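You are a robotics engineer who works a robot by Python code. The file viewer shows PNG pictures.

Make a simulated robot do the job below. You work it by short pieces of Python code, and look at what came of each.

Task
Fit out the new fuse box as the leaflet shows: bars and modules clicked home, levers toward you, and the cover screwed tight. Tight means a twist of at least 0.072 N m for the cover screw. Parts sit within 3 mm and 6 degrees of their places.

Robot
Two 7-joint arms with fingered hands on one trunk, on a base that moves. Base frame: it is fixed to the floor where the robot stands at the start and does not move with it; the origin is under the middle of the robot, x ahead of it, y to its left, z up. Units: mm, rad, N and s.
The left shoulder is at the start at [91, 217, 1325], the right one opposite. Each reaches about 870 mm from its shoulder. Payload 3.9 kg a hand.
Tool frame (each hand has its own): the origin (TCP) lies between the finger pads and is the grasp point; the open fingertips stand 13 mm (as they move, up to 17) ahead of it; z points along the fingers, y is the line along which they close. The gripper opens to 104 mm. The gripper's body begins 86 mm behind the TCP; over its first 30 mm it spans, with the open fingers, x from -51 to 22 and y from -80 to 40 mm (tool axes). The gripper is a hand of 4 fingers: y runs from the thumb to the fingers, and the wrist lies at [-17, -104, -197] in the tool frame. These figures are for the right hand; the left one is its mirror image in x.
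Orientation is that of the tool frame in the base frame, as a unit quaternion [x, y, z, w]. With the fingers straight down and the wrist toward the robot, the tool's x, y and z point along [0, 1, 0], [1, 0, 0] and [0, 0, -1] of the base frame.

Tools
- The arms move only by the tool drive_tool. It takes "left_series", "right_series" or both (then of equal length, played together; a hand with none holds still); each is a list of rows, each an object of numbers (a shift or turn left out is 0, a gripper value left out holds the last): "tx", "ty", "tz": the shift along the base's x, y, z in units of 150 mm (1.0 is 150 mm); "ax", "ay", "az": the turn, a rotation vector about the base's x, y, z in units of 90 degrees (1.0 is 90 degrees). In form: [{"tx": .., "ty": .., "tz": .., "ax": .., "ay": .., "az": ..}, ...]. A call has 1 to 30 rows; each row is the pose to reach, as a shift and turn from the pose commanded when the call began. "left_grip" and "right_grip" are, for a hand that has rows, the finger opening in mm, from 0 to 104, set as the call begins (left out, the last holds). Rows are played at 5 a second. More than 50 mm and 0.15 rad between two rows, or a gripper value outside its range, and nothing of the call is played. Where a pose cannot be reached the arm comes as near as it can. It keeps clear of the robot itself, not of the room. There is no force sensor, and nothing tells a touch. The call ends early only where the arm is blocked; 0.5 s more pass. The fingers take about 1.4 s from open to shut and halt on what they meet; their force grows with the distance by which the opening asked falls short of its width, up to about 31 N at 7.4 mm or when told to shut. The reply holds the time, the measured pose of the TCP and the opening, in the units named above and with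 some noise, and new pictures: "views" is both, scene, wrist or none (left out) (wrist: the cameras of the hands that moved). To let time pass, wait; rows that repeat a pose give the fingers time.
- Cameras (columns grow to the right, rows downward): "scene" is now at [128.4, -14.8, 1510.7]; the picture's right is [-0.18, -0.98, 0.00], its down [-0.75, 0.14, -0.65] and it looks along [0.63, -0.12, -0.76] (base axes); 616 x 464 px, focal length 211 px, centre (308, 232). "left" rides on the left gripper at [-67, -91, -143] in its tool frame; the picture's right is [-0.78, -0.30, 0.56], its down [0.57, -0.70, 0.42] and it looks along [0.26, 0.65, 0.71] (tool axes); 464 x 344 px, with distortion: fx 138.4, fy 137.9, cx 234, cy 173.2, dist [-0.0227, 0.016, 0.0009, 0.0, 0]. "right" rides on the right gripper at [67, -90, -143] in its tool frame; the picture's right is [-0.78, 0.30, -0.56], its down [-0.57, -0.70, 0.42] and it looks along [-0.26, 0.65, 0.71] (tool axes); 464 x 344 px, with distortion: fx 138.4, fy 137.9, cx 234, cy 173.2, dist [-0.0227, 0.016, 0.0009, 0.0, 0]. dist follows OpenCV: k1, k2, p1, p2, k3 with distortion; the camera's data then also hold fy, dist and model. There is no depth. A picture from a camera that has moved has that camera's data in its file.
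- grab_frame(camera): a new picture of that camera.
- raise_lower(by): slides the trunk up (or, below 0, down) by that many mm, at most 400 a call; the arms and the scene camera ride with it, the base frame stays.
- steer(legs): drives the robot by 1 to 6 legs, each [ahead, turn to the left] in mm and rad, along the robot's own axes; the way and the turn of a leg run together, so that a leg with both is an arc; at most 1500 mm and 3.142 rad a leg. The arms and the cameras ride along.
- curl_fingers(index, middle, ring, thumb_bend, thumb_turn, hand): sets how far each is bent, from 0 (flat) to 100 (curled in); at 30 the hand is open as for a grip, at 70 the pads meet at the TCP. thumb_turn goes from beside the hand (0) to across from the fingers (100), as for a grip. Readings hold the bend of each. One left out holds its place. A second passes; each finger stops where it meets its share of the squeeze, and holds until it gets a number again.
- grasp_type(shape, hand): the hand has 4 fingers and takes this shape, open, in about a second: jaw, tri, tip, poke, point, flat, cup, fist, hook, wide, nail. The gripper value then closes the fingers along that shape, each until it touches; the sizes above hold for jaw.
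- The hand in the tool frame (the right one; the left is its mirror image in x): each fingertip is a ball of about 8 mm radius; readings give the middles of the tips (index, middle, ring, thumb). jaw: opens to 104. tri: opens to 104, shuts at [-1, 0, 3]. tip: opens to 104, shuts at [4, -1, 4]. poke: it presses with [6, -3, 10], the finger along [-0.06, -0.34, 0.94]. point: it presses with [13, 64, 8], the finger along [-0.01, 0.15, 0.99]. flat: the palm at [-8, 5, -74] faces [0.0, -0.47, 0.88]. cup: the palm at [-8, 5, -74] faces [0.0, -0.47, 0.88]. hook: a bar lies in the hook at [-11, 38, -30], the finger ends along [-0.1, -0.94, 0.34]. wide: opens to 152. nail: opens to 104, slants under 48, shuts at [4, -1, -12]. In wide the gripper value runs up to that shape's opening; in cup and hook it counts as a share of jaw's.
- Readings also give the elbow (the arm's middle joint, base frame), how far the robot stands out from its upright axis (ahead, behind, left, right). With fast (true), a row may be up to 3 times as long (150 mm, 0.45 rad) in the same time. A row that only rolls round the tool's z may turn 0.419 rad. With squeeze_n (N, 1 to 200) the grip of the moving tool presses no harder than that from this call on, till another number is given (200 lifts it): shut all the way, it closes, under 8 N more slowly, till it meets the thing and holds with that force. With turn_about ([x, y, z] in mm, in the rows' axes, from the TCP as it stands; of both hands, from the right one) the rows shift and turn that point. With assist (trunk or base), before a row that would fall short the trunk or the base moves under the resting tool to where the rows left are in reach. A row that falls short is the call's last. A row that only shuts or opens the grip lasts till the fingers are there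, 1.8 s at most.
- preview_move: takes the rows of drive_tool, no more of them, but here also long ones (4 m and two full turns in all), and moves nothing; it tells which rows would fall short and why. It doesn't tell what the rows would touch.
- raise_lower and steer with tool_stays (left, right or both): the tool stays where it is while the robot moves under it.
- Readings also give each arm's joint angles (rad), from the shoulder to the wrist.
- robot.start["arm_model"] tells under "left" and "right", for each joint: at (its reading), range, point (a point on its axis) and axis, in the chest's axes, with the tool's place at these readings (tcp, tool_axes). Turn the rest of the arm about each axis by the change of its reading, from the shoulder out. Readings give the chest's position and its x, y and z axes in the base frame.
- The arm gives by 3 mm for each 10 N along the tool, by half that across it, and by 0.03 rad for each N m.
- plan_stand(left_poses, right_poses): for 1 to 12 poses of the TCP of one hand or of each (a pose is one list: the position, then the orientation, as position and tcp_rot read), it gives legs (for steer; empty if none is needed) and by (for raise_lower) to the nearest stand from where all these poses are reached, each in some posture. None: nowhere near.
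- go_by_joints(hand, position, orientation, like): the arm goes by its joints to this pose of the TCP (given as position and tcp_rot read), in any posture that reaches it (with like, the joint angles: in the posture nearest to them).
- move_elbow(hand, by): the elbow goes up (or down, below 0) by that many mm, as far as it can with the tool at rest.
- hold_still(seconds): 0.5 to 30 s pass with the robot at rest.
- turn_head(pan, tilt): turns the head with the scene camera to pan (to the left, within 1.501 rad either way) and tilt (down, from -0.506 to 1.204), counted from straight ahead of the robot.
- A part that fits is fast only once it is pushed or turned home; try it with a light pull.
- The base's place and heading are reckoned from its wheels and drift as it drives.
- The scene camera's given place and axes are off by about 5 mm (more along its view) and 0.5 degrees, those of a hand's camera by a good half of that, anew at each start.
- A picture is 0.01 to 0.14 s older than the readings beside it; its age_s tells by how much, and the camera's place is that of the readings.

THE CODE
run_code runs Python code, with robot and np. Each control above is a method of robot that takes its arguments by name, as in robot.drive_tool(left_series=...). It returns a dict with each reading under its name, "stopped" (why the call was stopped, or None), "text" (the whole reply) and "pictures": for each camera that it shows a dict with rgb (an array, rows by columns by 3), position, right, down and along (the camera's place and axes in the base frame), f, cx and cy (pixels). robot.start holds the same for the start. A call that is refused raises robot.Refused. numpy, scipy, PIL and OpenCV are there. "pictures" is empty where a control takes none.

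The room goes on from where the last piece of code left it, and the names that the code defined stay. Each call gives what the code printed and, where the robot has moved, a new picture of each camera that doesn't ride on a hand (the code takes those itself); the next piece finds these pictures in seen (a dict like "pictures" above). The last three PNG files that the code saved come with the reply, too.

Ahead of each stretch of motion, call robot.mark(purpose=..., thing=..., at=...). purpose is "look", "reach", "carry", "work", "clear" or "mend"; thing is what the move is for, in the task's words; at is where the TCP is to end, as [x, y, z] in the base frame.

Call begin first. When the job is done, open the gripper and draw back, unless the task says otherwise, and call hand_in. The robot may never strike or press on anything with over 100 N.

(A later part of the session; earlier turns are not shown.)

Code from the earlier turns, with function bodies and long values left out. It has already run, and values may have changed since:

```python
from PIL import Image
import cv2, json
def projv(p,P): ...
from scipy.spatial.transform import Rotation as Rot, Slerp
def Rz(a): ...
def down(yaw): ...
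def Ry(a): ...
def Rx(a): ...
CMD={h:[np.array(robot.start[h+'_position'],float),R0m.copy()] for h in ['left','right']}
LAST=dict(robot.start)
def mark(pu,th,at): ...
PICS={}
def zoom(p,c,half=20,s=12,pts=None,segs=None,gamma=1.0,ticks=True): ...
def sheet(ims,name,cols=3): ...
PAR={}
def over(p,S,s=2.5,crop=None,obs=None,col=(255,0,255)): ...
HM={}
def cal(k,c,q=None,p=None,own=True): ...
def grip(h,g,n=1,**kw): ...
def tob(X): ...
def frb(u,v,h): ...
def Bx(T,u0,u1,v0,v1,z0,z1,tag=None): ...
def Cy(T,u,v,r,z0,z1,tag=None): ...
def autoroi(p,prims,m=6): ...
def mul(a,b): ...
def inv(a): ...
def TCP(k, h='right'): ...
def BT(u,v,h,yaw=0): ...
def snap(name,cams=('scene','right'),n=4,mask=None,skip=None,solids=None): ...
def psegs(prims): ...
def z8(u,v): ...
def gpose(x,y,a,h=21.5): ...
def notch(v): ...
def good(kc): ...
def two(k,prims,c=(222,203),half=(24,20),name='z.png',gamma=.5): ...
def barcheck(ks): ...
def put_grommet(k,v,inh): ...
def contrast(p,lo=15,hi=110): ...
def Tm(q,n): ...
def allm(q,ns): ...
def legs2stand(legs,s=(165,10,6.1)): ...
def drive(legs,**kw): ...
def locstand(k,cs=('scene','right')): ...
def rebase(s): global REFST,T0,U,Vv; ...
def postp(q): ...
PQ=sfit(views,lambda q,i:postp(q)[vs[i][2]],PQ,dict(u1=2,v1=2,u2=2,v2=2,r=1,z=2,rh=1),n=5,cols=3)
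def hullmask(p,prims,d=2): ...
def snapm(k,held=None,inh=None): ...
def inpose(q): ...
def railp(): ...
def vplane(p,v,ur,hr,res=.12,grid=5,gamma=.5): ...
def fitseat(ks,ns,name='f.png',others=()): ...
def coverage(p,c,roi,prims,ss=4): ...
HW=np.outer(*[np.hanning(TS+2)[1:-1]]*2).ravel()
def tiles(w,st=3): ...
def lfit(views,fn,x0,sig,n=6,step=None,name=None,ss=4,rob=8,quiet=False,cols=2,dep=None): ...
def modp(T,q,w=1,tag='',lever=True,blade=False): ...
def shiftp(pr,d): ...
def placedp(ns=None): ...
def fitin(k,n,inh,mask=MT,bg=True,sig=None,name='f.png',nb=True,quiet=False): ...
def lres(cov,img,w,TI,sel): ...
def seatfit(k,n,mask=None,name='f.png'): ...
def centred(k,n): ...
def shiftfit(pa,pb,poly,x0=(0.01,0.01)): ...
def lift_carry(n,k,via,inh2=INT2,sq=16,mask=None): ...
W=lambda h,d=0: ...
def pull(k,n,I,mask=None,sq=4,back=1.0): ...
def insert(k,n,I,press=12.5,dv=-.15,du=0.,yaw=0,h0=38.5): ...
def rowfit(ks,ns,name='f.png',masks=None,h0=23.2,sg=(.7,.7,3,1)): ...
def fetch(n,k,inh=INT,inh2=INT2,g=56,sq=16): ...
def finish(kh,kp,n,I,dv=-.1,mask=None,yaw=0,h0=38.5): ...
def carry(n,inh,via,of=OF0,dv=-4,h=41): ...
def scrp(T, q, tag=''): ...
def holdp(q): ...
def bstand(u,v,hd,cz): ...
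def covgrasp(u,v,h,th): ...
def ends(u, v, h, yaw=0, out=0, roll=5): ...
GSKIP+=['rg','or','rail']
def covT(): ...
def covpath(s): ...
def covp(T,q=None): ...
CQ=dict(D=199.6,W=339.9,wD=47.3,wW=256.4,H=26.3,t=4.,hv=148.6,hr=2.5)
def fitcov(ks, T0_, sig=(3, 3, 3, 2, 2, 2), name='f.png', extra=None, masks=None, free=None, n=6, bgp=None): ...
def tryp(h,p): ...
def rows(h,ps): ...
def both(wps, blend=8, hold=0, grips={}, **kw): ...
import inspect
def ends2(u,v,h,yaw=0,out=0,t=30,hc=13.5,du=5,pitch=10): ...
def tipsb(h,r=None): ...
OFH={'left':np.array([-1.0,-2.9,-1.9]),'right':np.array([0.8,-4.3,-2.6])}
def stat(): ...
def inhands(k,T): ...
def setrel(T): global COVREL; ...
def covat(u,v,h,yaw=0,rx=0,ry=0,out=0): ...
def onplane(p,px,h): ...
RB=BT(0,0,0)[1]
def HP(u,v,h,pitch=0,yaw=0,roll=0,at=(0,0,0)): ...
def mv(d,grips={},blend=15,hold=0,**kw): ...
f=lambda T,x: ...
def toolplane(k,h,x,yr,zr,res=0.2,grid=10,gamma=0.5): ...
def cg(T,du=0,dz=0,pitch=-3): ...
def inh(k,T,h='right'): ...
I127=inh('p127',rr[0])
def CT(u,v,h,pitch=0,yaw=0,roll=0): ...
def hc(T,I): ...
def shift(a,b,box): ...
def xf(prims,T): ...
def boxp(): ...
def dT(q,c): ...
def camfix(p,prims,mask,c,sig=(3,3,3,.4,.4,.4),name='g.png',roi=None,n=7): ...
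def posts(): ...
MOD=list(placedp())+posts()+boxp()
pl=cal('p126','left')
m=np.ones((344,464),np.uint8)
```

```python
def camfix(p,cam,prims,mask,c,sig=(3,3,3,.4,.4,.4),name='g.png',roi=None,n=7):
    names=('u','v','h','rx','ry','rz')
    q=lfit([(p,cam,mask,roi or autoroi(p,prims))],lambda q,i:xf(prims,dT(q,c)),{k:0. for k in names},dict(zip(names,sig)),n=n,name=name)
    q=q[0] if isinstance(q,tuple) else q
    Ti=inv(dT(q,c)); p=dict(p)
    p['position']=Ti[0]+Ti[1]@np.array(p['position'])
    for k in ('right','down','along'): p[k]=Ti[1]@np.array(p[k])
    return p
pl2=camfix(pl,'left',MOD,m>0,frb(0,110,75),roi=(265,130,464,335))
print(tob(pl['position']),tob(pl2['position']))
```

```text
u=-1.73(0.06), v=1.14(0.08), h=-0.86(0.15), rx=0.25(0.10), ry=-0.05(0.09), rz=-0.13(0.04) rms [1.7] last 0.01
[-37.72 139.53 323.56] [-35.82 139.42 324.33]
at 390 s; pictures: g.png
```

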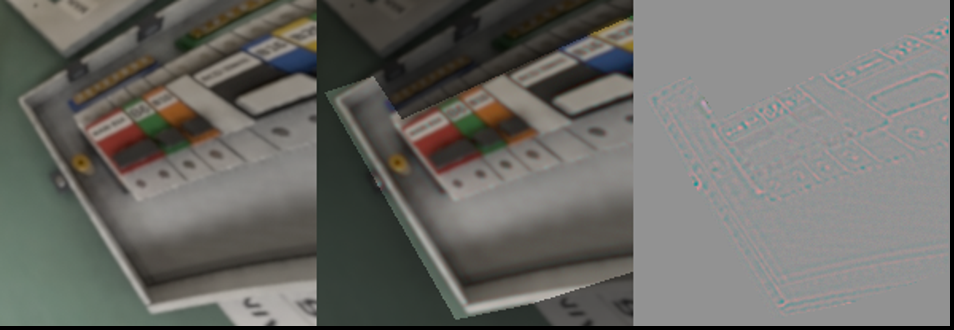

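```python
def withimg(p,k,c): p=dict(p); p['rgb']=PICS[k][c]['rgb']; return p
def lab(T,q=None):
    # label card and warning triangle are masked out
    return [np.array([T[0]+T[1]@np.array([u,v,26.3]) for u,v in pts]) for pts in ([(-27,133),(-27,-133),(-78,-133),(-78,133)],[(28,165),(28,95),(95,95),(95,165)])]
def covfit(views,T0_,sig=(2,2,2,1,1,1),bg=None,name='f.png',n=7,free={},quiet=False):
    names=('u','v','h','rx','ry','rz')
    def TT(q): return (T0_[0]+RB@np.array([q['u'],q['v'],q['h']]),RB@Rot.from_rotvec(np.radians([q['rx'],q['ry'],q['rz']])).as_matrix()@RB.T@T0_[1])
    V=[]
    for p,c,mk,roi in views:
        mk=mk.astype(np.uint8).copy()
        for P in lab(T0_):
            X=np.concatenate([np.linspace(P[i],P[(i+1)%4],8) for i in range(4)]); cv2.fillPoly(mk,[np.round(projv(p,X)).astype(np.int32)],1)
        V.append((p,c,mk>0,roi or autoroi(p,covp(T0_))))
    x0=dict(CQ); x0.update({k:0. for k in names}); sg=dict(zip(names,sig)); sg.update(free)
    q=lfit(V,lambda q,i:list(covp(TT(q),q))+list(bg or []),x0,sg,n=n,name=name,quiet=quiet)
    q=q[0] if isinstance(q,tuple) else q
    T=TT(q); showcov(T); return T
def showcov(T):
    e=Rot.from_matrix(RB.T@T[1]).as_euler('ZYX',degrees=True)
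    print('cover',tob(T[0]).round(2),'yaw,pitch,roll',e.round(2),'| window far corners(under)',[tob(T[0]+T[1]@np.array([23.6,s*128.2,22.3])).round(2).tolist() for s in (1,-1)])
Tg=mul(TCP('p128'),I127); showcov(Tg)
pL=withimg(pl2,'p128','left')
mL=np.zeros((344,464),np.uint8); mL[:,:262]=1; mL[:100]=1
TL=covfit([(pL,'left',mL,(265,100,464,344))],Tg,sig=(2,2,1,.5,.7,.5),bg=MOD)
pR=cal('p128','right')
TR=covfit([(pR,'right',HM['right'],None)],Tg,bg=None,name='g.png')
```

```text
cover [-24.82  -0.71  71.2 ] yaw,pitch,roll [ 0.36 -8.89 -0.22] | window far corners(under) [[-5.67, 127.7, 96.4], [-4.23, -128.7, 97.37]]
u=-0.66(0.17), v=-0.51(0.10), h=1.54(0.42), rx=-0.70(0.24), ry=-1.86(0.27), rz=-0.60(0.08) rms [1.3] last 0.08
cover [-25.48  -1.22  72.75] yaw,pitch,roll [ -0.12 -10.75  -0.93] | window far corners(under) [[-5.79, 127.28, 97.0], [-7.11, -129.08, 101.11]]
u=-0.47(0.08), v=-1.68(0.12), h=1.42(0.07), rx=-0.92(0.06), ry=-0.72(0.06), rz=-0.60(0.05) rms [6.1] last 0.03
cover [-25.29  -2.39  72.62] yaw,pitch,roll [-0.1  -9.61 -1.15] | window far corners(under) [[-5.09, 126.2, 95.99], [-6.39, -130.14, 101.09]]
at 390 s; pictures: f.png, g.png
```

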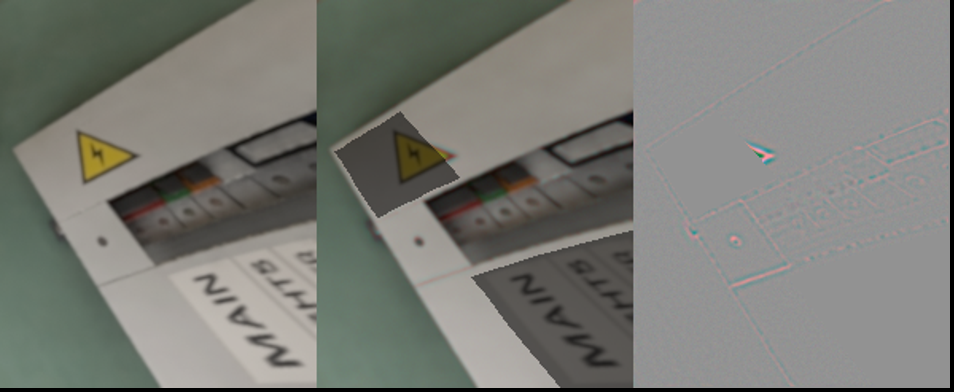

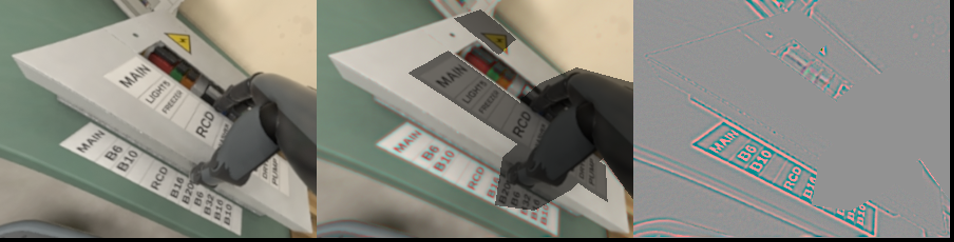

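```python
ps0=cal('p127','scene')
mS=np.ones((464,616),np.uint8); cv2.fillPoly(mS,[np.array([[243,378],[355,360],[385,425],[243,463]],np.int32)],0)
ps2=camfix(ps0,'scene',MOD,mS>0,frb(0,0,60),sig=(2,2,2,.2,.2,.2),roi=(240,350,390,463),name=None)
for bx in ((372,325,540,430),(120,265,190,335),(355,305,395,330)): print(shift(PICS['p127']['scene']['rgb'],PICS['p128']['scene']['rgb'],bx))
pS=withimg(ps2,'p128','scene')
sh=shift(PICS['p127']['scene']['rgb'],PICS['p128']['scene']['rgb'],(372,325,540,430))[0]*0.65+0.35*shift(PICS['p127']['scene']['rgb'],PICS['p128']['scene']['rgb'],(120,265,190,335))[0]
pS['cx']=pS['cx']+sh[0]; pS['cy']=pS['cy']+sh[1]
mS2=np.zeros((464,616),np.uint8); cv2.fillPoly(mS2,[np.array([[303,399],[334,391],[345,430],[362,463],[308,463]],np.int32)],1); mS2[366:392,225:248]=1
cv2.fillPoly(mS2,[np.array([[345,446],[372,440],[375,463],[345,463]],np.int32)],1)
TS=covfit([(pS,'scene',mS2,(238,340,396,463))],TL,sig=(2,2,2,1,1,1),bg=MOD,name=None)
TJ=covfit([(pL,'left',mL,(265,100,464,344)),(pS,'scene',mS2,(238,340,396,463))],TS,sig=(2,2,2,1,1,1),bg=MOD)
```

```text
u=-0.57(0.02), v=0.17(0.02), h=-1.12(0.06), rx=0.08(0.03), ry=0.21(0.05), rz=0.15(0.02) rms [11.5] last 0.06
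(array([-7.79, 18.5 ], dtype=float32), 0.124)
(array([-0.04, -0.33], dtype=float32), 0.948)
(array([ 7.4 , -2.85], dtype=float32), 0.306)
u=-2.49(0.32), v=-0.09(0.40), h=0.11(0.79), rx=-0.02(0.57), ry=0.35(0.66), rz=0.48(0.23) rms [17.6] last 0.24
cover [-27.96  -1.32  72.86] yaw,pitch,roll [  0.36 -10.41  -0.95] | window far corners(under) [[-9.2, 127.36, 96.96], [-8.36, -129.01, 101.14]]
Traceback (most recent call last):
  File "code203", line 11, in <module>
    TJ=covfit([(pL,'left',mL,(265,100,464,344)),(pS,'scene',mS2,(238,340,396,463))],TS,sig=(2,2,2,1,1,1),bg=MOD)
  File "code202", line 15, in covfit
    q=lfit(V,lambda q,i:list(covp(TT(q),q))+list(bg or []),x0,sg,n=n,name=name,quiet=quiet)
  File "code109", line 21, in lfit
    roi=list(roi);w=1.-mk[roi[1]:roi[3],roi[0]:roi[2]];V.append((p,c,roi,w,p['rgb'][roi[1]:roi[3],roi[0]:roi[2]].astype(float),tiles(w)))
                                                                                                                               ~~~~~^^^
  File "code109", line 8, in tiles
    for y in range(0,H-TS+1,st):
                     ~^~~
TypeError: unsupported operand type(s) for -: 'int' and 'tuple'
at 390 s; pictures: none, as the robot has not moved
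```

```python
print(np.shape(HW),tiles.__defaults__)
TS=int(round(np.sqrt(np.size(HW)))) if np.size(HW)>30 else int(np.size(HW)); print(TS)
s1=shift(PICS['p127']['scene']['rgb'],PICS['p128']['scene']['rgb'],(120,262,190,330));s2=shift(PICS['p127']['scene']['rgb'],PICS['p128']['scene']['rgb'],(480,212,570,300)); print(s1,s2)
sh=(s1[0]+s2[0])/2
pS=withimg(ps2,'p128','scene'); pS['cx']=pS['cx']+sh[0]; pS['cy']=pS['cy']+sh[1]
T_S=covfit([(pS,'scene',mS2,(238,340,396,463))],TL,sig=(2,2,2,1,1,1),bg=MOD,name=None)
T_J=covfit([(pL,'left',mL,(265,100,464,344)),(pS,'scene',mS2,(238,340,396,463))],T_S,sig=(2,2,2,1,1,1),bg=MOD)
```

```text
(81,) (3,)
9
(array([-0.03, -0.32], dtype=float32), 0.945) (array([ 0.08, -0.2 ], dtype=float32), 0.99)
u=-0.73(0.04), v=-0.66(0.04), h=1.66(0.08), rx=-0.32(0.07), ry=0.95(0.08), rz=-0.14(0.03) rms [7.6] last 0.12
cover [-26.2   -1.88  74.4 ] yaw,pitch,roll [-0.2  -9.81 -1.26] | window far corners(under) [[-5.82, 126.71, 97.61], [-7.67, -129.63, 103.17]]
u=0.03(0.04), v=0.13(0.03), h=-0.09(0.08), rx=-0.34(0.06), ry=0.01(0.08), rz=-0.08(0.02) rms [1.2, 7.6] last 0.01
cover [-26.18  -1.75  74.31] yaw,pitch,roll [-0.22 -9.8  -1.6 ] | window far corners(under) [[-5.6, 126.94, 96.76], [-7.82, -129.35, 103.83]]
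at 390 s; pictures: f.png
```

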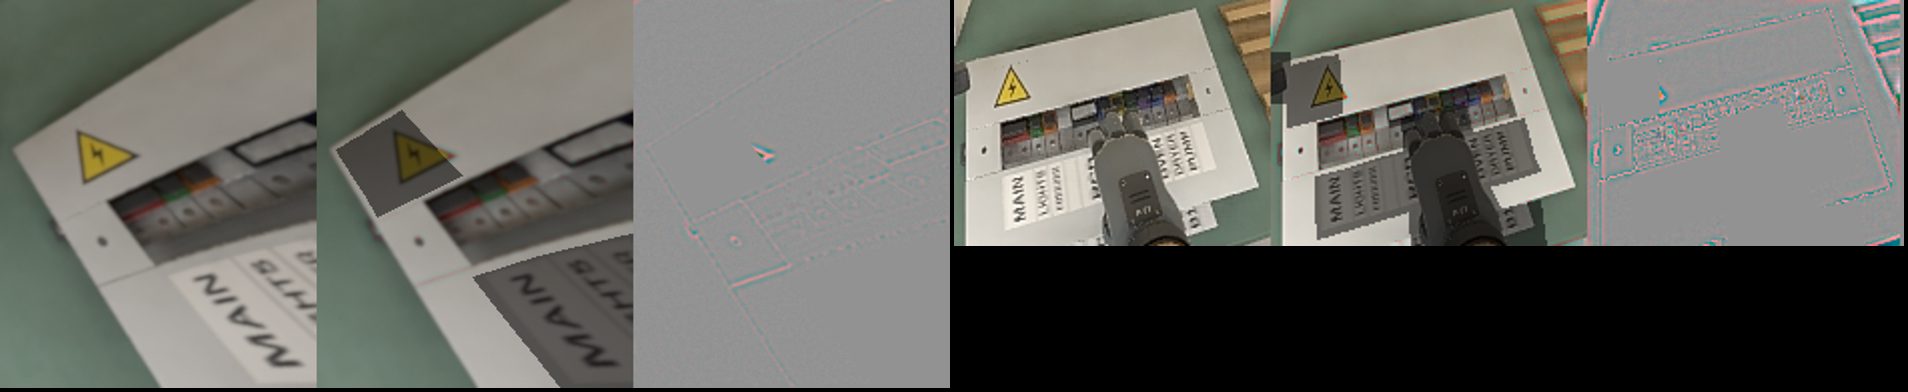

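```python
def CTc(corner,pitch,yaw,roll,side=1):
    A=RB@Rz(yaw)@Ry(pitch)@Rx(roll); return (frb(*corner)-A@np.array([23.6,side*128.2,22.3]),A)
def rel(T): return mul(inv((CMD['right'][0]+OFH['right'],CMD['right'][1])),T)
Tn=CTc((-5.6,127.05,96.8),-9.8,-0.15,-1.25); showcov(Tn); I=rel(Tn)
TA=CTc((-3.0,129.2,83.3),-8.5,0,-0.9); TA0=CTc((-3.0,129.2,90),-8.5,0,-0.9); showcov(TA)
mv({'right':[(hc(TA0,I),5),(hc(TA,I),3)]},blend=1)
def look(k,Tg,ref='p128',**kw):
    global pL,pS
    snap(k,cams=('scene','right','left'),skip=GSKIP+['cov','win'])
    a=PICS['p126']['left']['rgb'];b=PICS[k]['left']['rgb']
    s1=shift(a,b,(120,70,235,135))[0]; s2=shift(a,b,(130,250,225,330))[0]
    pL=withimg(pl2,k,'left'); sh=(s1+s2)/2; pL['cx']=pL['cx']+sh[0]; pL['cy']=pL['cy']+sh[1]
    a=PICS['p127']['scene']['rgb'];b=PICS[k]['scene']['rgb']
    t1=shift(a,b,(120,262,190,330))[0]; t2=shift(a,b,(480,212,570,300))[0]
    pS=withimg(ps2,k,'scene'); sh=(t1+t2)/2; pS['cx']=pS['cx']+sh[0]; pS['cy']=pS['cy']+sh[1]
    print('shifts',s1,s2,t1,t2)
    T1=covfit([(pL,'left',mL,(265,100,464,344))],Tg,sig=(2,2,1.5,.6,.6,.5),bg=MOD,name=None,quiet=True,n=5)
    T2=covfit([(pL,'left',mL,(265,100,464,344)),(pS,'scene',mS2,(238,340,396,463))],T1,sig=(2,2,2,1,1,1),bg=MOD,n=5)
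    return T1,T2
mS2=np.zeros((464,616),np.uint8); cv2.fillPoly(mS2,[np.array([[301,397],[336,389],[348,430],[364,463],[304,463]],np.int32)],1); mS2[366:392,225:248]=1; mS2[340:385,368:]=1
T1,T2=look('p129',TA)
```

```text
cover [-25.87  -1.55  73.57] yaw,pitch,roll [-0.15 -9.8  -1.25] | window far corners(under) [[-5.6, 127.05, 96.8], [-7.22, -129.29, 102.31]]
cover [-23.34   0.67  59.75] yaw,pitch,roll [ 0.  -8.5 -0.9] | window far corners(under) [[-3.0, 129.2, 83.3], [-3.6, -127.17, 87.28]]
right t 391.3 pos [ 462.  -117.3  912.9] err [ 0.19 -5.01 -0.21] roterr [ 0.02 -0.21  0.23] grip 68.5 q [-0.152, 0.805, -1.325, 2.105, -0.833, -1.22, 1.662] elb [259.3, -482.6, 1164.9]
right dev [ 0.7 -0.9  2.2] tips [[-43.2, 11.5, 77.1], [-43.7, -10.1, 76.2], [-42.6, -32.2, 81.1], [-128.8, 0.6, 63.5]]
shifts [-0.05  0.02] [0.04 0.03] [-0.04 -0.31] [ 0.12 -0.17]
cover [-22.49   0.59  59.7 ] yaw,pitch,roll [-0.38 -9.92 -0.38] | window far corners(under) [[-2.08, 128.81, 84.89], [-4.07, -127.58, 86.57]]
u=-0.60(0.05), v=-0.43(0.03), h=2.23(0.09), rx=-0.73(0.07), ry=0.80(0.09), rz=-0.11(0.02) rms [1.3, 8.2] last 0.28
cover [-23.09   0.16  61.93] yaw,pitch,roll [-0.36 -9.12 -1.12] | window far corners(under) [[-2.11, 128.65, 85.2], [-4.53, -127.69, 90.16]]
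at 391 s; pictures: scene, f.png
```

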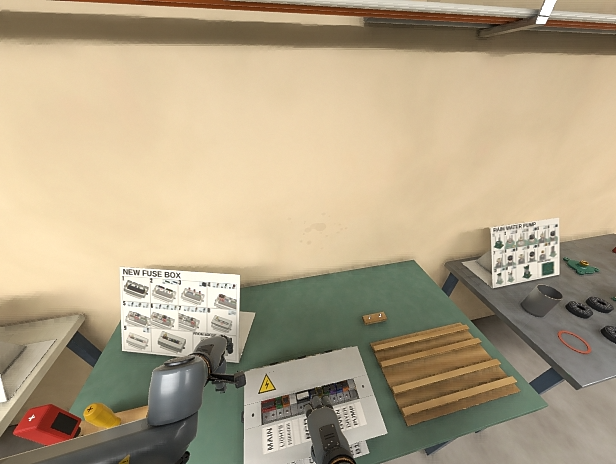

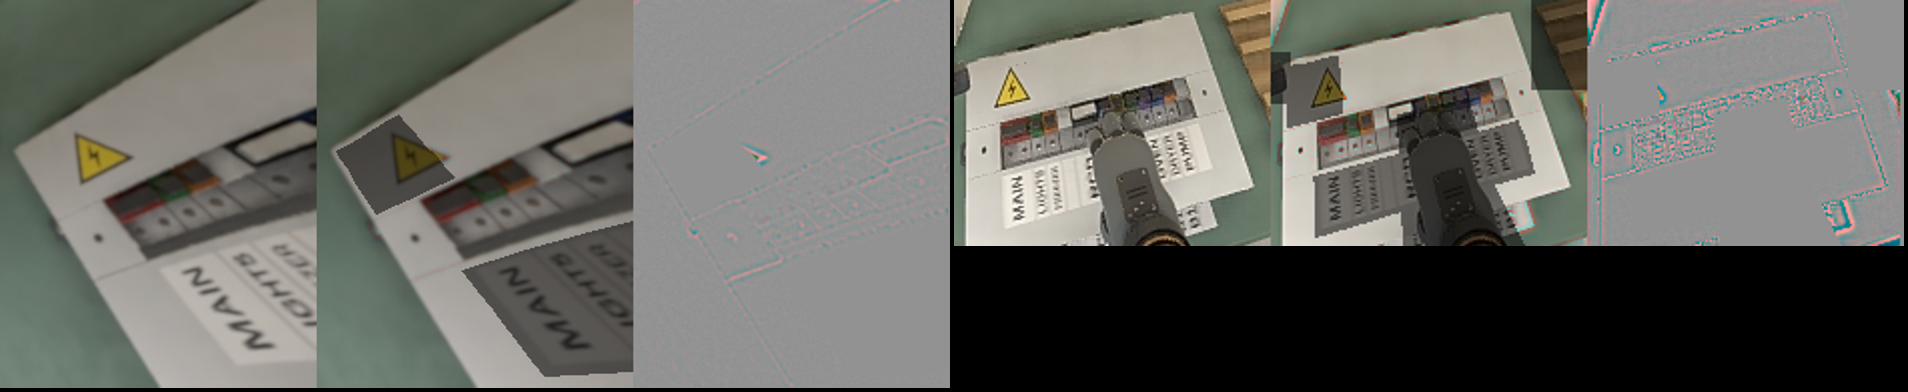

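```python
Tn=CTc((-2.1,128.7,85.1),-9.3,-0.35,-0.9); showcov(Tn); I=rel(Tn)
TB=CTc((-4.0,127.7,83.4),-8.7,0,0); showcov(TB)
TB0=CTc((-3.5,127.7,84.6),-9.0,0,-0.8)
mv({'right':[(hc(TB0,I),2),(hc(TB,I),2)]},blend=0.5)
T1,T2=look('p130',TB)
print(LAST['right_grip_width'],LAST['right_bend'])
```

```text
cover [-22.9    0.29  61.27] yaw,pitch,roll [-0.35 -9.3  -0.9 ] | window far corners(under) [[-2.1, 128.7, 85.1], [-4.32, -127.66, 89.07]]
cover [-23.96  -0.5   57.79] yaw,pitch,roll [ 0.  -8.7  0. ] | window far corners(under) [[-4.0, 127.7, 83.4], [-4.0, -128.7, 83.4]]
Traceback (most recent call last):
  File "code206", line 4, in <module>
    mv({'right':[(hc(TB0,I),2),(hc(TB,I),2)]},blend=0.5)
    ~~^^^^^^^^^^^^^^^^^^^^^^^^^^^^^^^^^^^^^^^^^^^^^^^^^^
  File "code191", line 6, in mv
    ps={h:list(path(CMD[h],[(w[0][0]-OFH[h],w[0][1],w[1]) for w in d[h]],blend=blend)) for h in d}
               ~~~~^^^^^^^^^^^^^^^^^^^^^^^^^^^^^^^^^^^^^^^^^^^^^^^^^^^^^^^^^^^^^^^^^^
  File "code7", line 34, in path
    if m>0: dp=sm(dp);dq=sm(dq)
               ~~^^^^
  File "code7", line 32, in sm
    a=np.r_[np.repeat(a[:1],m,0),a,np.repeat(a[-1:],m,0)];k=np.ones(m+1)/(m+1)
                                                            ~~~~~~~^^^^^
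TypeError: expected a sequence of integers or a single integer, got '1.5'
at 391 s; pictures: none, as the robot has not moved
```

```python
mv({'right':[(hc(TB0,I),2),(hc(TB,I),2)]},blend=1)
T1,T2=look('p130',TB)
print(LAST['right_grip_width'],LAST['right_bend'])
```

```text
right t 392.3 pos [ 460.3 -118.2  910.4] err [-0.73 -4.32  0.09] roterr [ 0.03 -0.29  0.15] grip 68.4 q [-0.154, 0.822, -1.319, 2.11, -0.822, -1.192, 1.672] elb [258.6, -482.7, 1168.9]
right dev [-0.1 -0.1  2.5] tips [[-45.0, 11.1, 74.4], [-45.3, -10.5, 73.1], [-44.1, -32.7, 77.7], [-130.7, -0.3, 61.3]]
shifts [0.   0.04] [ 0.14 -0.12] [ 0.03 -0.31] [ 0.01 -0.18]
cover [-23.1    0.01  58.73] yaw,pitch,roll [ 0.02 -9.09  0.05] | window far corners(under) [[-3.39, 128.2, 84.58], [-3.25, -128.2, 84.37]]
u=-0.72(0.04), v=-0.27(0.03), h=1.32(0.08), rx=-0.26(0.07), ry=1.19(0.08), rz=-0.09(0.02) rms [1.3, 8.1] last 0.1
cover [-23.82  -0.26  60.06] yaw,pitch,roll [-0.03 -7.9  -0.22] | window far corners(under) [[-3.37, 128.01, 84.91], [-3.65, -128.38, 85.87]]
68.4 [42.0, 44.0, 42.0, 46.0, 99.0]
at 392 s; pictures: scene, f.png
```

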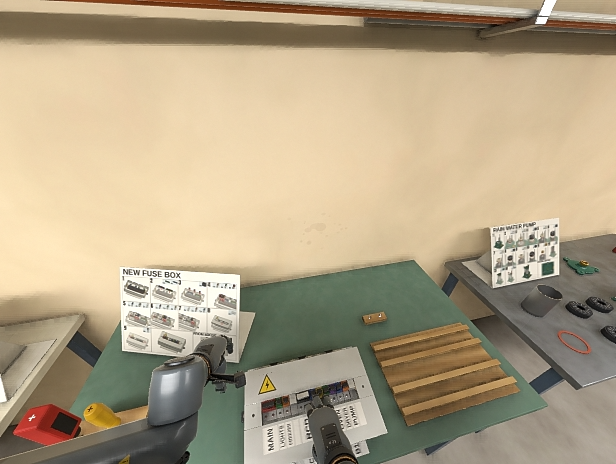

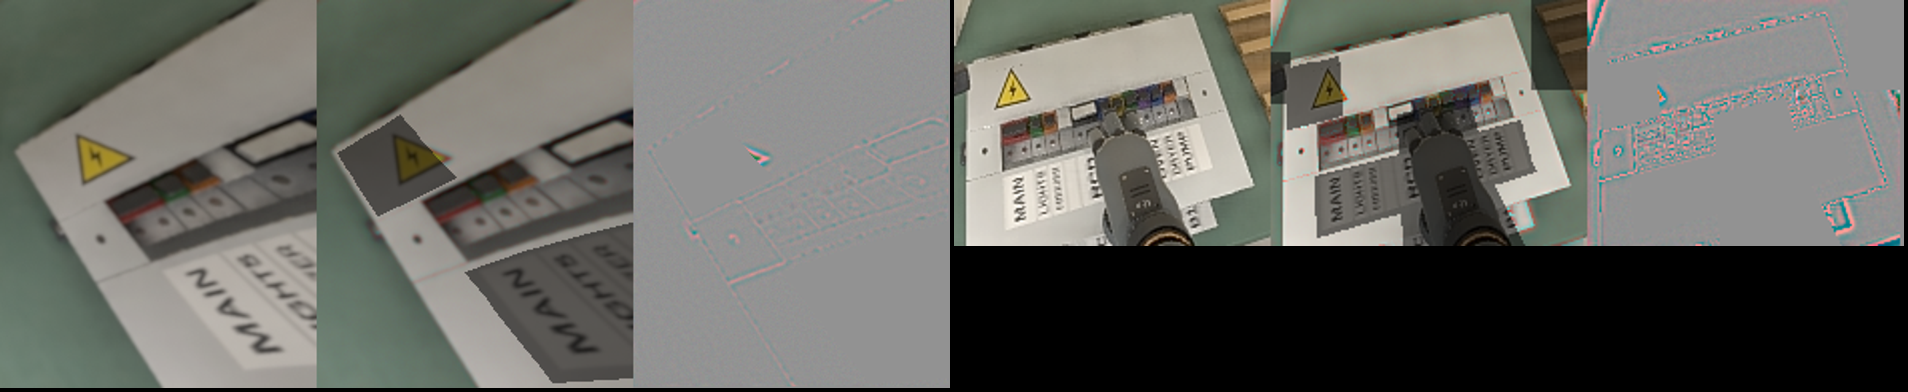

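```python
TH=(0,-49,2)
P,A=CMD['right']; cur=(P+OFH['right'],A)
print(tob(cur[0]+cur[1]@np.array(TH)),Rot.from_matrix(RB.T@A@down(0).T).as_euler('ZYX',degrees=True))
for yaw in (0,20,35):
    d={'right':[((cur[0]+np.array([0,0,20]),A),8),(HP(-138,0,66,-24,yaw*0.7,at=TH),20),(HP(-137,0,57,-30,yaw,at=TH),10),(HP(-103,0,60,-30,yaw,at=TH),6)]}
    ps=mv(d,dry=True,blend=4)
    a=ps['right'][-1]; print(yaw,[tob(a[0]+OFH['right']+a[1]@np.array(x)).round(0).tolist() for x in ([10,49,3.7],[-33,49,0],[-17,-104,-197],[67,-90,-143])])
```

```text
[-136.02   -0.94   58.36] [ 0.91 -9.27  1.99]
12 every row is in reach
0 [[-17.0, 10.0, 108.0], [-19.0, -33.0, 111.0], [-250.0, -17.0, 205.0], [-211.0, 67.0, 165.0]]
13 every row is in reach
20 [[-26.0, 39.0, 108.0], [-13.0, -2.0, 111.0], [-235.0, -66.0, 205.0], [-227.0, 26.0, 165.0]]
14 every row is in reach
35 [[-39.0, 57.0, 108.0], [-15.0, 21.0, 111.0], [-214.0, -98.0, 205.0], [-230.0, -7.0, 165.0]]
at 392 s; pictures: scene
```

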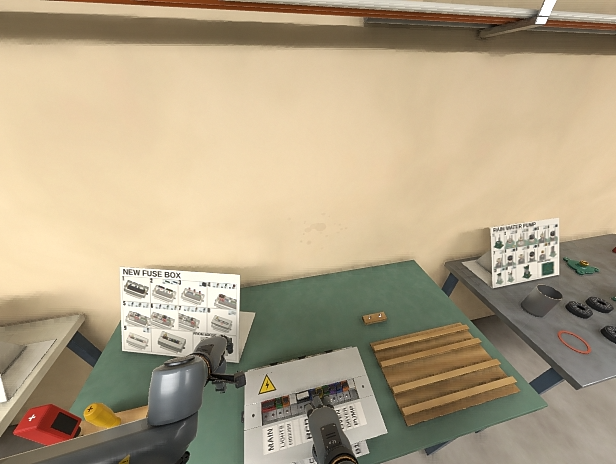

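```python
mark('work','cover',HP(-138,0,57,-30,0,at=TH)[0])
grip('right',82,3,squeeze_n=4)
print(tipsb('right').round(1).tolist())
d={'right':[((cur[0]+np.array([0,0,20]),A),7),(HP(-140,0,66,-24,0,at=TH),20),(HP(-138,0,57,-30,0,at=TH),10)]}
mv(d,blend=4)
mS2=np.zeros((464,616),np.uint8); cv2.fillPoly(mS2,[np.array([[299,392],[338,384],[352,430],[368,463],[302,463]],np.int32)],1); mS2[366:392,225:248]=1; mS2[340:385,368:]=1
T1,T2=look('p131',T2)
sheet([Image.fromarray(PICS['p131'][c]['rgb']).resize((928,688)) for c in ('left','right')],'a.png',cols=2)
```

```text
right t 394.2 pos [ 457.1 -118.5  908.7] err [-3.93 -4.62 -1.61] roterr [-0.52 -0.4  -0.06] grip 82.4 q [-0.157, 0.815, -1.323, 2.107, -0.827, -1.203, 1.669] elb [260.8, -485.1, 1166.4]
[[-43.3, 12.3, 73.3], [-44.0, -10.4, 73.0], [-42.4, -33.3, 76.1], [-141.0, 0.1, 58.4]]
right t 395.8 pos [ 451.2 -118.8  923.1] err [-1.28 -4.2  -2.22] roterr [-0.15 -0.31  0.16] grip 83.3 q [-0.188, 0.773, -1.4, 1.918, -1.318, -1.307, 1.946] elb [248.4, -478.6, 1160.8]
right dev [-0.7  0.1  0.2] tips [[-53.5, 12.0, 104.2], [-53.0, -10.8, 104.7], [-54.8, -33.5, 107.9], [-139.9, 1.0, 55.9]]
shifts [0.09 0.02] [ 0.2  -0.21] [ 0.09 -0.35] [-0.04 -0.17]
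cover [-24.64   0.06  58.  ] yaw,pitch,roll [-0.16 -8.68  0.08] | window far corners(under) [[-4.35, 128.17, 83.79], [-4.99, -128.22, 83.43]]
u=-0.67(0.04), v=-0.39(0.03), h=1.00(0.07), rx=-0.51(0.07), ry=0.10(0.08), rz=-0.36(0.02) rms [1.4, 8.0] last 0.04
cover [-25.3   -0.33  59.  ] yaw,pitch,roll [-0.43 -8.58 -0.43] | window far corners(under) [[-4.18, 127.88, 83.62], [-6.41, -128.51, 85.52]]
at 396 s; pictures: scene, f.png, a.png
```

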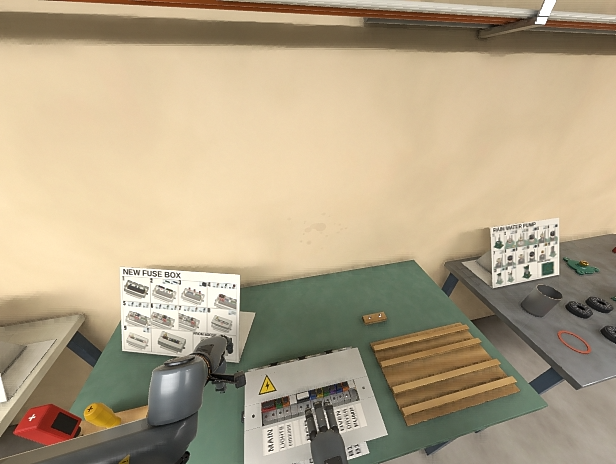

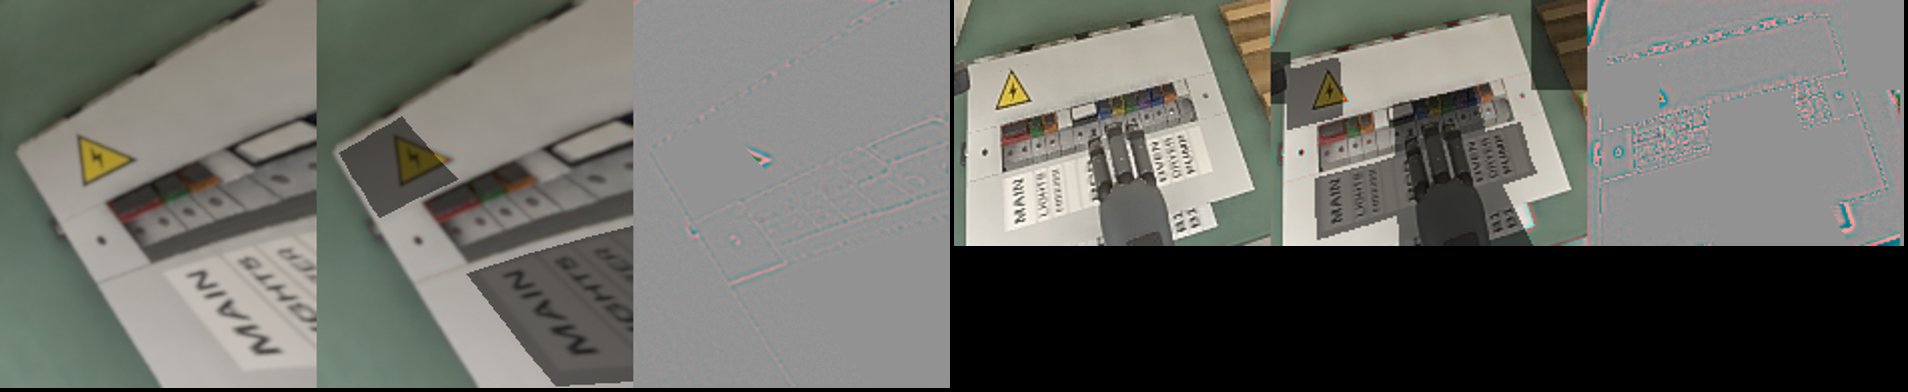

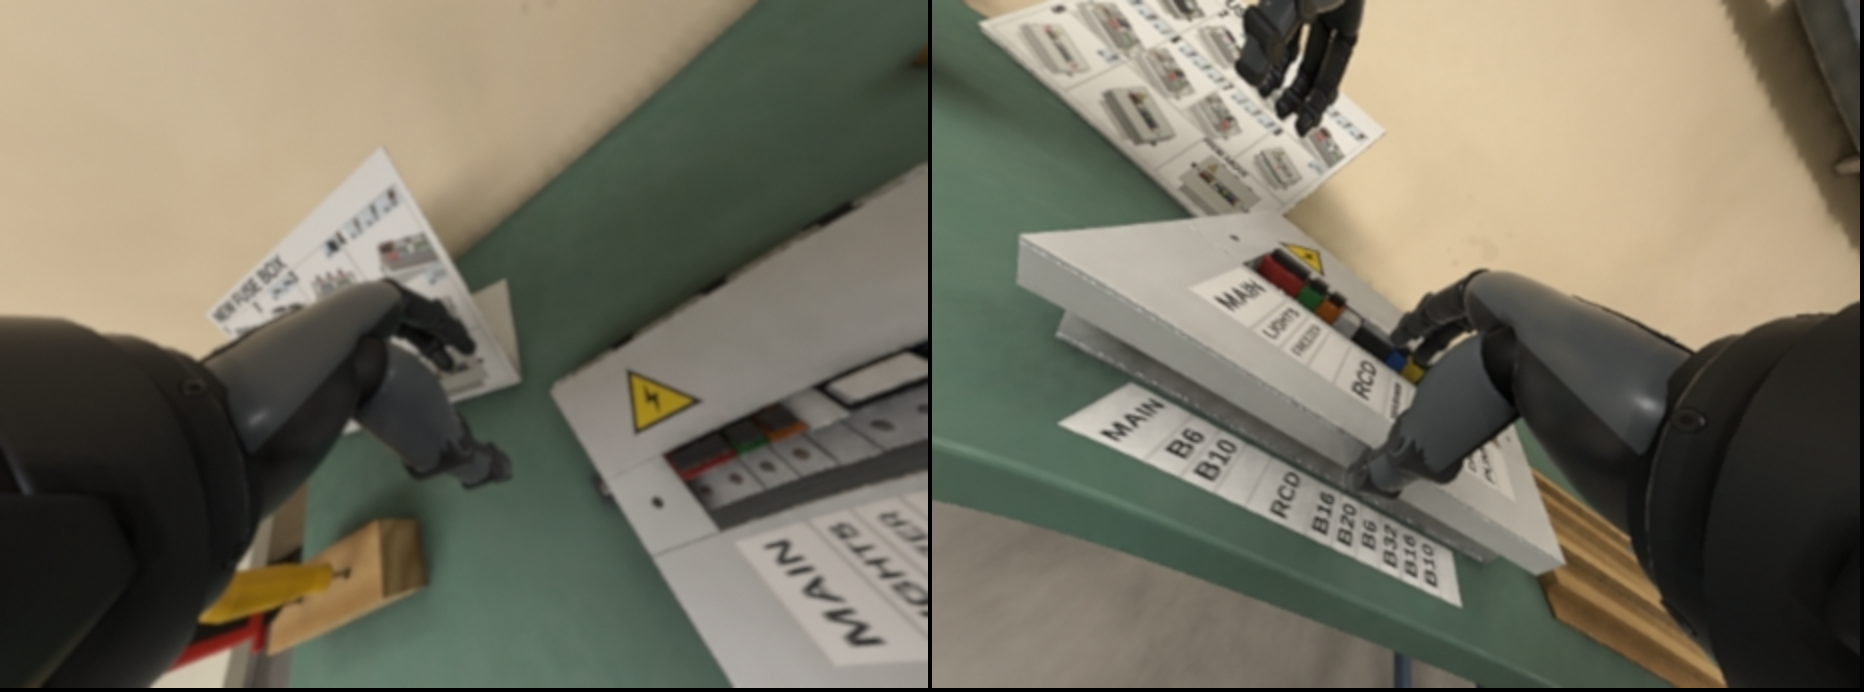

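```python
mark('work','cover',HP(-103,0,60,-30,0,at=TH)[0])
mv({'right':[(HP(-113,-0.5,59.5,-30,0,at=TH),4)]},blend=1)
mS2=np.zeros((464,616),np.uint8); cv2.fillPoly(mS2,[np.array([[296,382],[338,374],[352,425],[368,463],[300,463]],np.int32)],1); mS2[366:392,225:248]=1; mS2[340:385,368:]=1
T1,T2=look('p132',CT(-7,0,57.5,-7.6))
print(LAST['right_grip_width'],LAST['right_bend'])
```

```text
right t 397.6 pos [ 477.7 -116.6  927.1] err [ 0.32 -4.3  -0.72] roterr [-0.14 -0.13  0.08] grip 83.5 q [-0.159, 0.77, -1.358, 1.929, -1.26, -1.271, 1.915] elb [259.2, -476.9, 1159.7]
right dev [ 0.9 -0.2  1.7] tips [[-26.8, 11.1, 108.1], [-26.4, -11.7, 108.6], [-28.2, -34.4, 111.8], [-113.4, 0.3, 60.1]]
shifts [0.05 0.03] [ 0.17 -0.21] [ 0.09 -0.33] [-0.05 -0.18]
cover [-4.09  0.77 57.17] yaw,pitch,roll [ 0.01 -7.85 -0.29] | window far corners(under) [[16.31, 129.09, 81.85], [16.17, -127.31, 83.13]]
u=-0.88(0.04), v=-0.61(0.03), h=1.61(0.08), rx=-0.68(0.06), ry=0.84(0.07), rz=-0.38(0.03) rms [1.4, 9.2] last 0.22
cover [-4.97  0.16 58.78] yaw,pitch,roll [-0.28 -7.02 -0.98] | window far corners(under) [[16.63, 128.62, 81.62], [14.84, -127.74, 85.97]]
83.5 [38.0, 38.0, 38.0, 38.0, 99.0]
at 398 s; pictures: scene, f.png
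```

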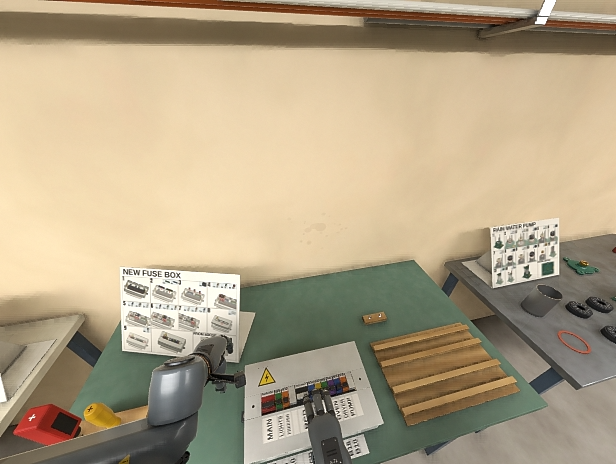

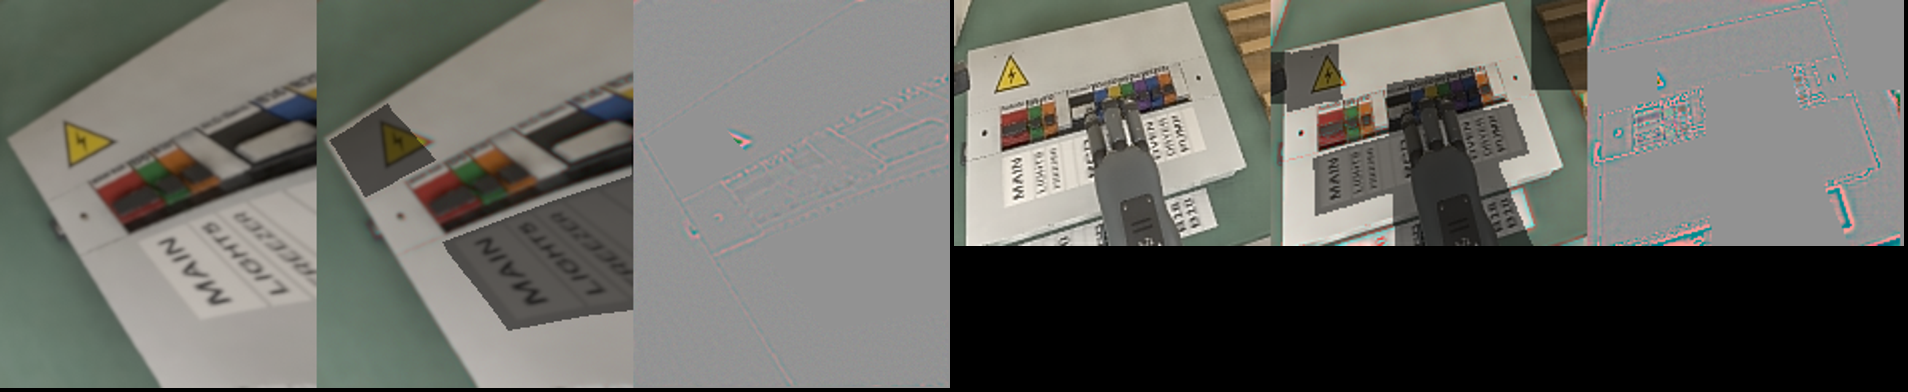

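```python
pR=cal('p132','right')
Ta=CT(-4.5,0,57.5,-7.5,0,0)
sheet([zoom(pS,(352,392),half=36,s=12,ticks=False),over(pS,psegs(covp(Ta)),s=12,crop=(316,356,388,428)),zoom(pR,(285,255),half=45,s=10,ticks=False),zoom(pR,(70,150),half=45,s=10,ticks=False)],'a.png',cols=2)
TR=covfit([(pR,'right',HM['right'],None)],T1,bg=MOD,name='g.png')
```

```text
Traceback (most recent call last):
  File "code211", line 3, in <module>
    sheet([zoom(pS,(352,392),half=36,s=12,ticks=False),over(pS,psegs(covp(Ta)),s=12,crop=(316,356,388,428)),zoom(pR,(285,255),half=45,s=10,ticks=False),zoom(pR,(70,150),half=45,s=10,ticks=False)],'a.png',cols=2)
                                                       ~~~~^^^^^^^^^^^^^^^^^^^^^^^^^^^^^^^^^^^^^^^^^^^^^^^^
  File "code19", line 31, in over
    for k,(a,b) in S.items():
                   ^^^^^^^
AttributeError: 'list' object has no attribute 'items'
at 398 s; pictures: none, as the robot has not moved
```

```python
def SD(prims): return {str(i):s for i,s in enumerate(psegs(prims))}
sheet([zoom(pS,(352,392),half=36,s=12,ticks=False),over(pS,SD(covp(Ta)),s=12,crop=(316,356,388,428)),zoom(pR,(285,255),half=45,s=10,ticks=False),zoom(pR,(70,150),half=45,s=10,ticks=False)],'a.png',cols=2)
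TR=covfit([(pR,'right',HM['right'],None)],T1,bg=MOD,name='g.png')
```

```text
u=-0.23(0.12), v=-1.32(0.14), h=0.29(0.09), rx=0.34(0.06), ry=0.82(0.08), rz=0.15(0.08) rms [7.7] last 0.03
cover [-4.32 -0.55 57.47] yaw,pitch,roll [ 0.12 -7.04  0.05] | window far corners(under) [[16.09, 127.67, 82.61], [16.64, -128.73, 82.38]]
at 398 s; pictures: a.png, g.png
```

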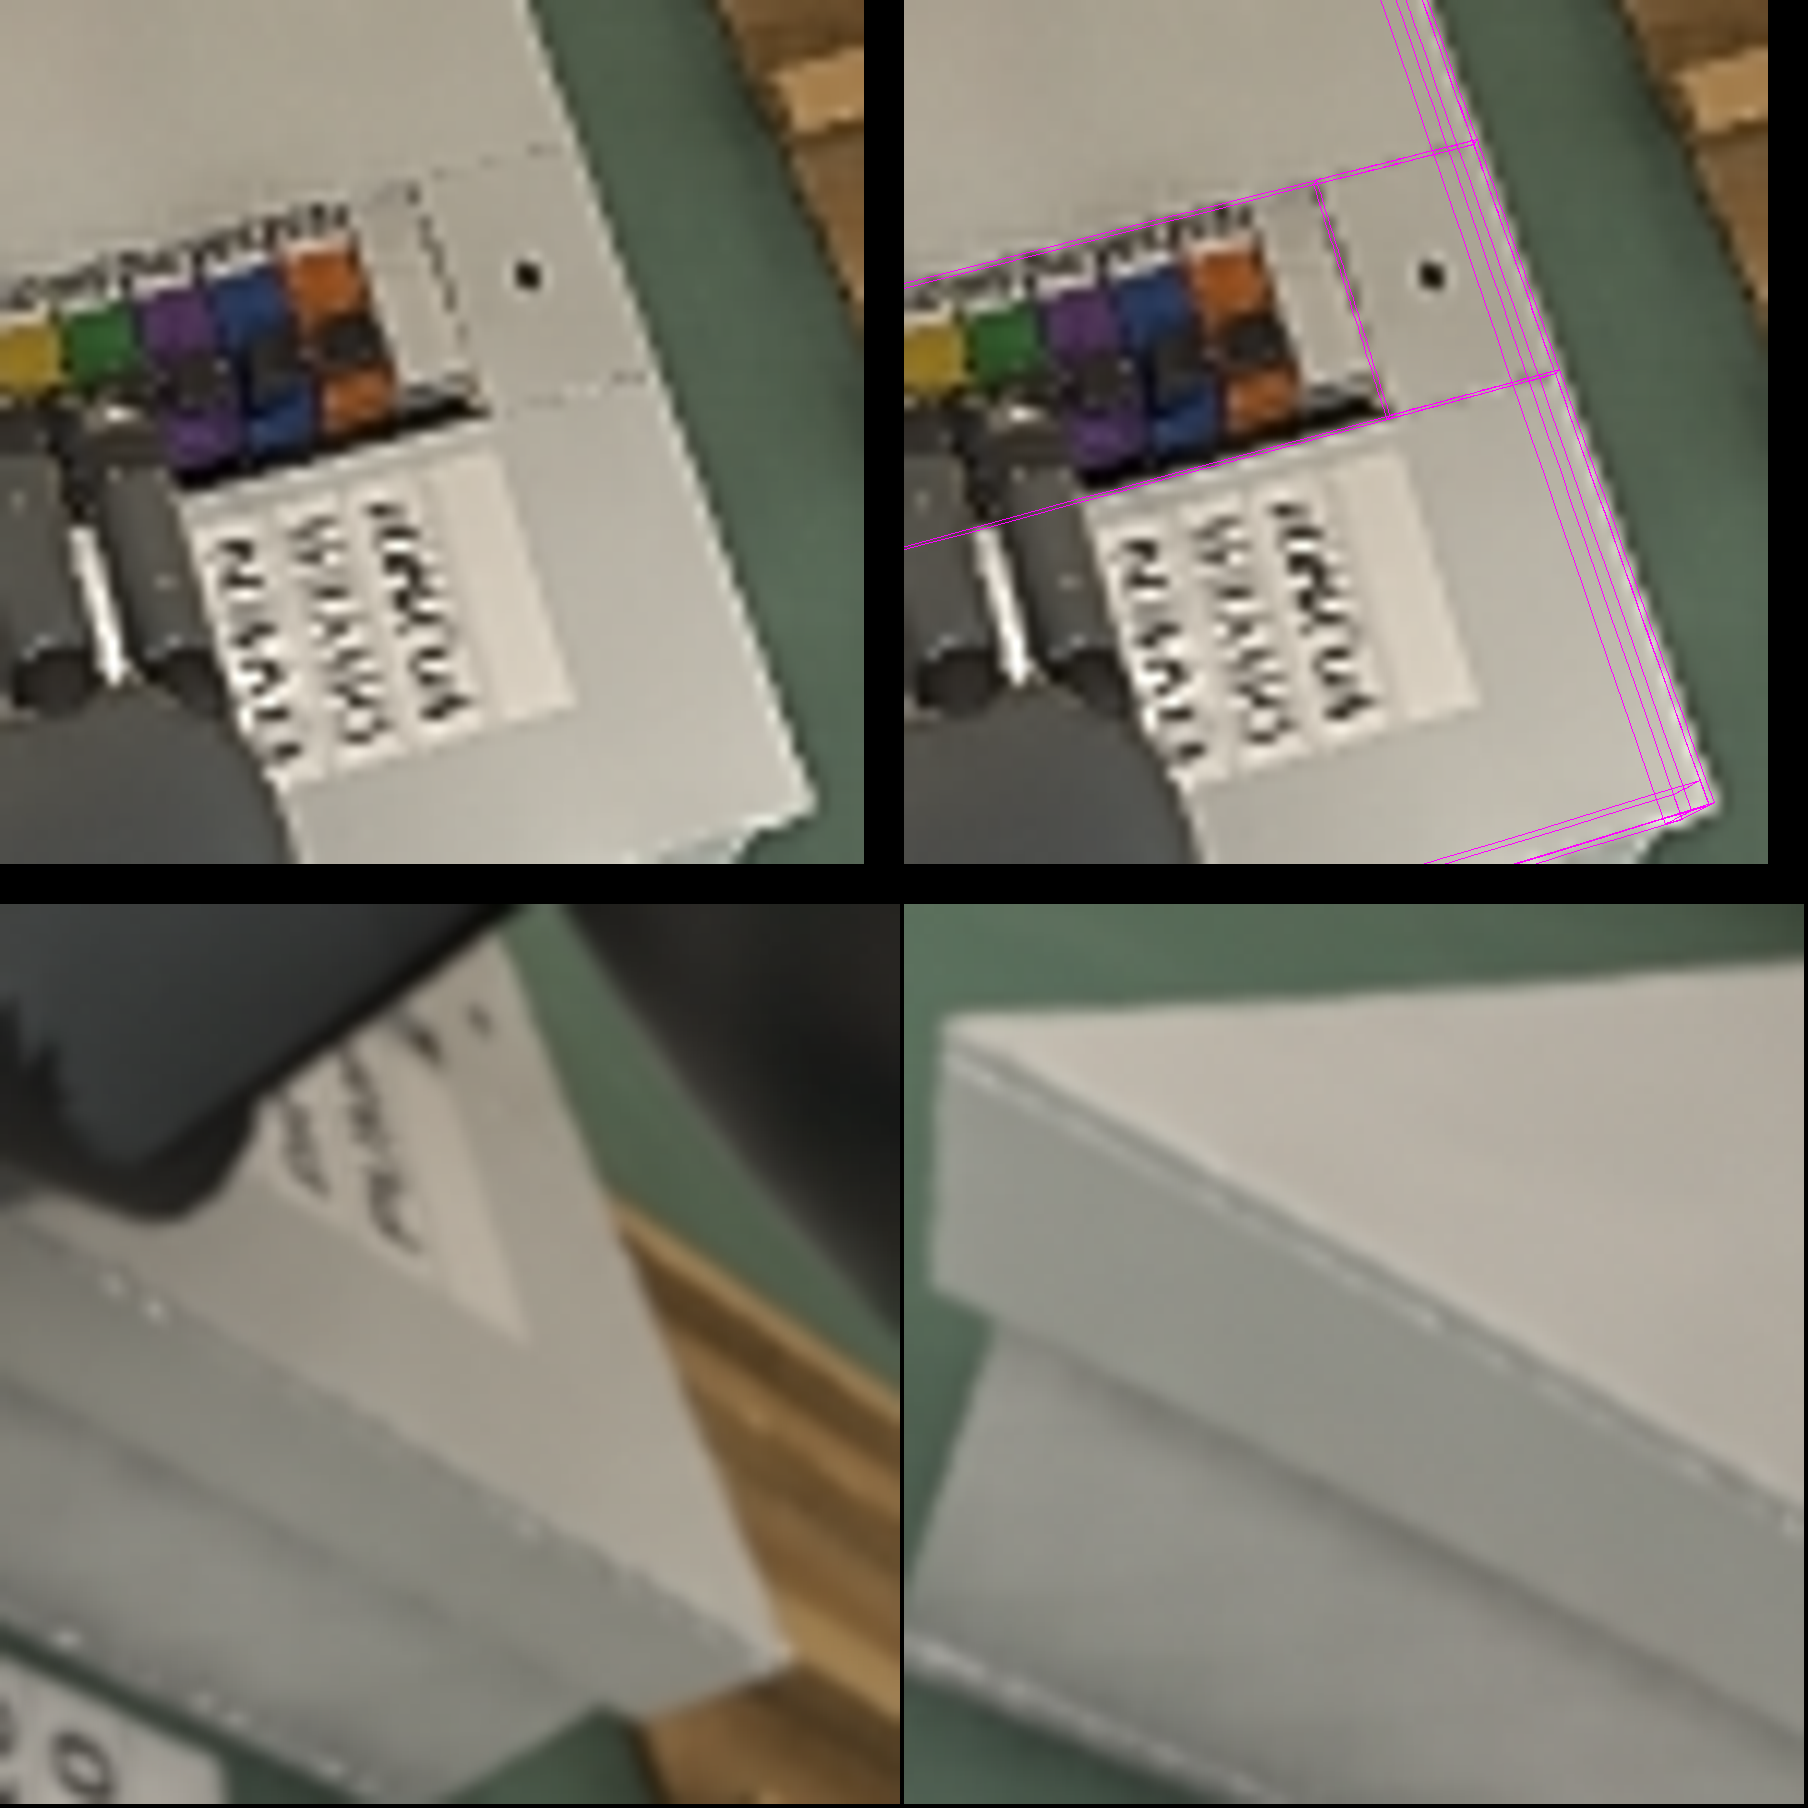

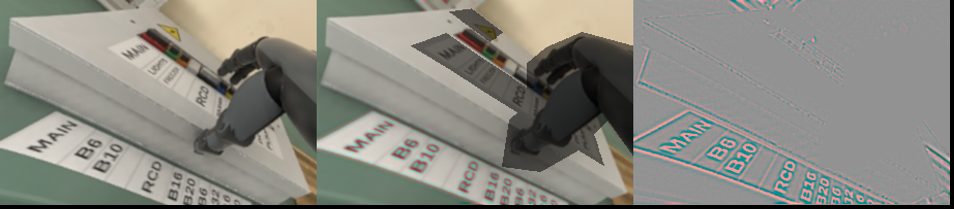

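```python
mv({'right':[(HP(-105.6,-0.7,60.0,-30,0,at=TH),1.5)]},blend=1)
T1,T2=look('p133',CT(1.5,0,47,-1))
pR=cal('p133','right')
sheet([Image.fromarray(PICS['p133'][c]['rgb']).resize((928,688)) for c in ('left','right')],'a.png',cols=2)
```

```text
right t 399.0 pos [ 484.7 -115.7  926.8] err [-0.05 -4.03 -1.52] roterr [-0.14 -0.13  0.08] grip 84.2 q [-0.15, 0.77, -1.349, 1.929, -1.246, -1.26, 1.909] elb [260.3, -475.2, 1157.0]
right dev [0.6 0.1 0.9] tips [[-19.8, 11.2, 107.8], [-19.3, -11.6, 108.3], [-21.1, -34.3, 111.5], [-106.4, 0.4, 59.8]]
shifts [0.1  0.05] [ 0.19 -0.33] [ 0.13 -0.35] [-0.13 -0.18]
cover [ 2.55  0.95 53.28] yaw,pitch,roll [ 0.4  -6.36  0.39] | window far corners(under) [[22.53, 129.14, 78.92], [24.53, -127.24, 77.19]]
u=-0.55(0.04), v=-0.83(0.04), h=4.75(0.09), rx=-0.79(0.06), ry=-0.64(0.07), rz=-0.31(0.03) rms [1.9, 10.3] last 0.52
cover [ 2.    0.13 58.03] yaw,pitch,roll [ 0.18 -6.99 -0.41] | window far corners(under) [[22.41, 128.55, 82.12], [23.01, -127.84, 83.95]]
at 399 s; pictures: scene, f.png, a.png
```

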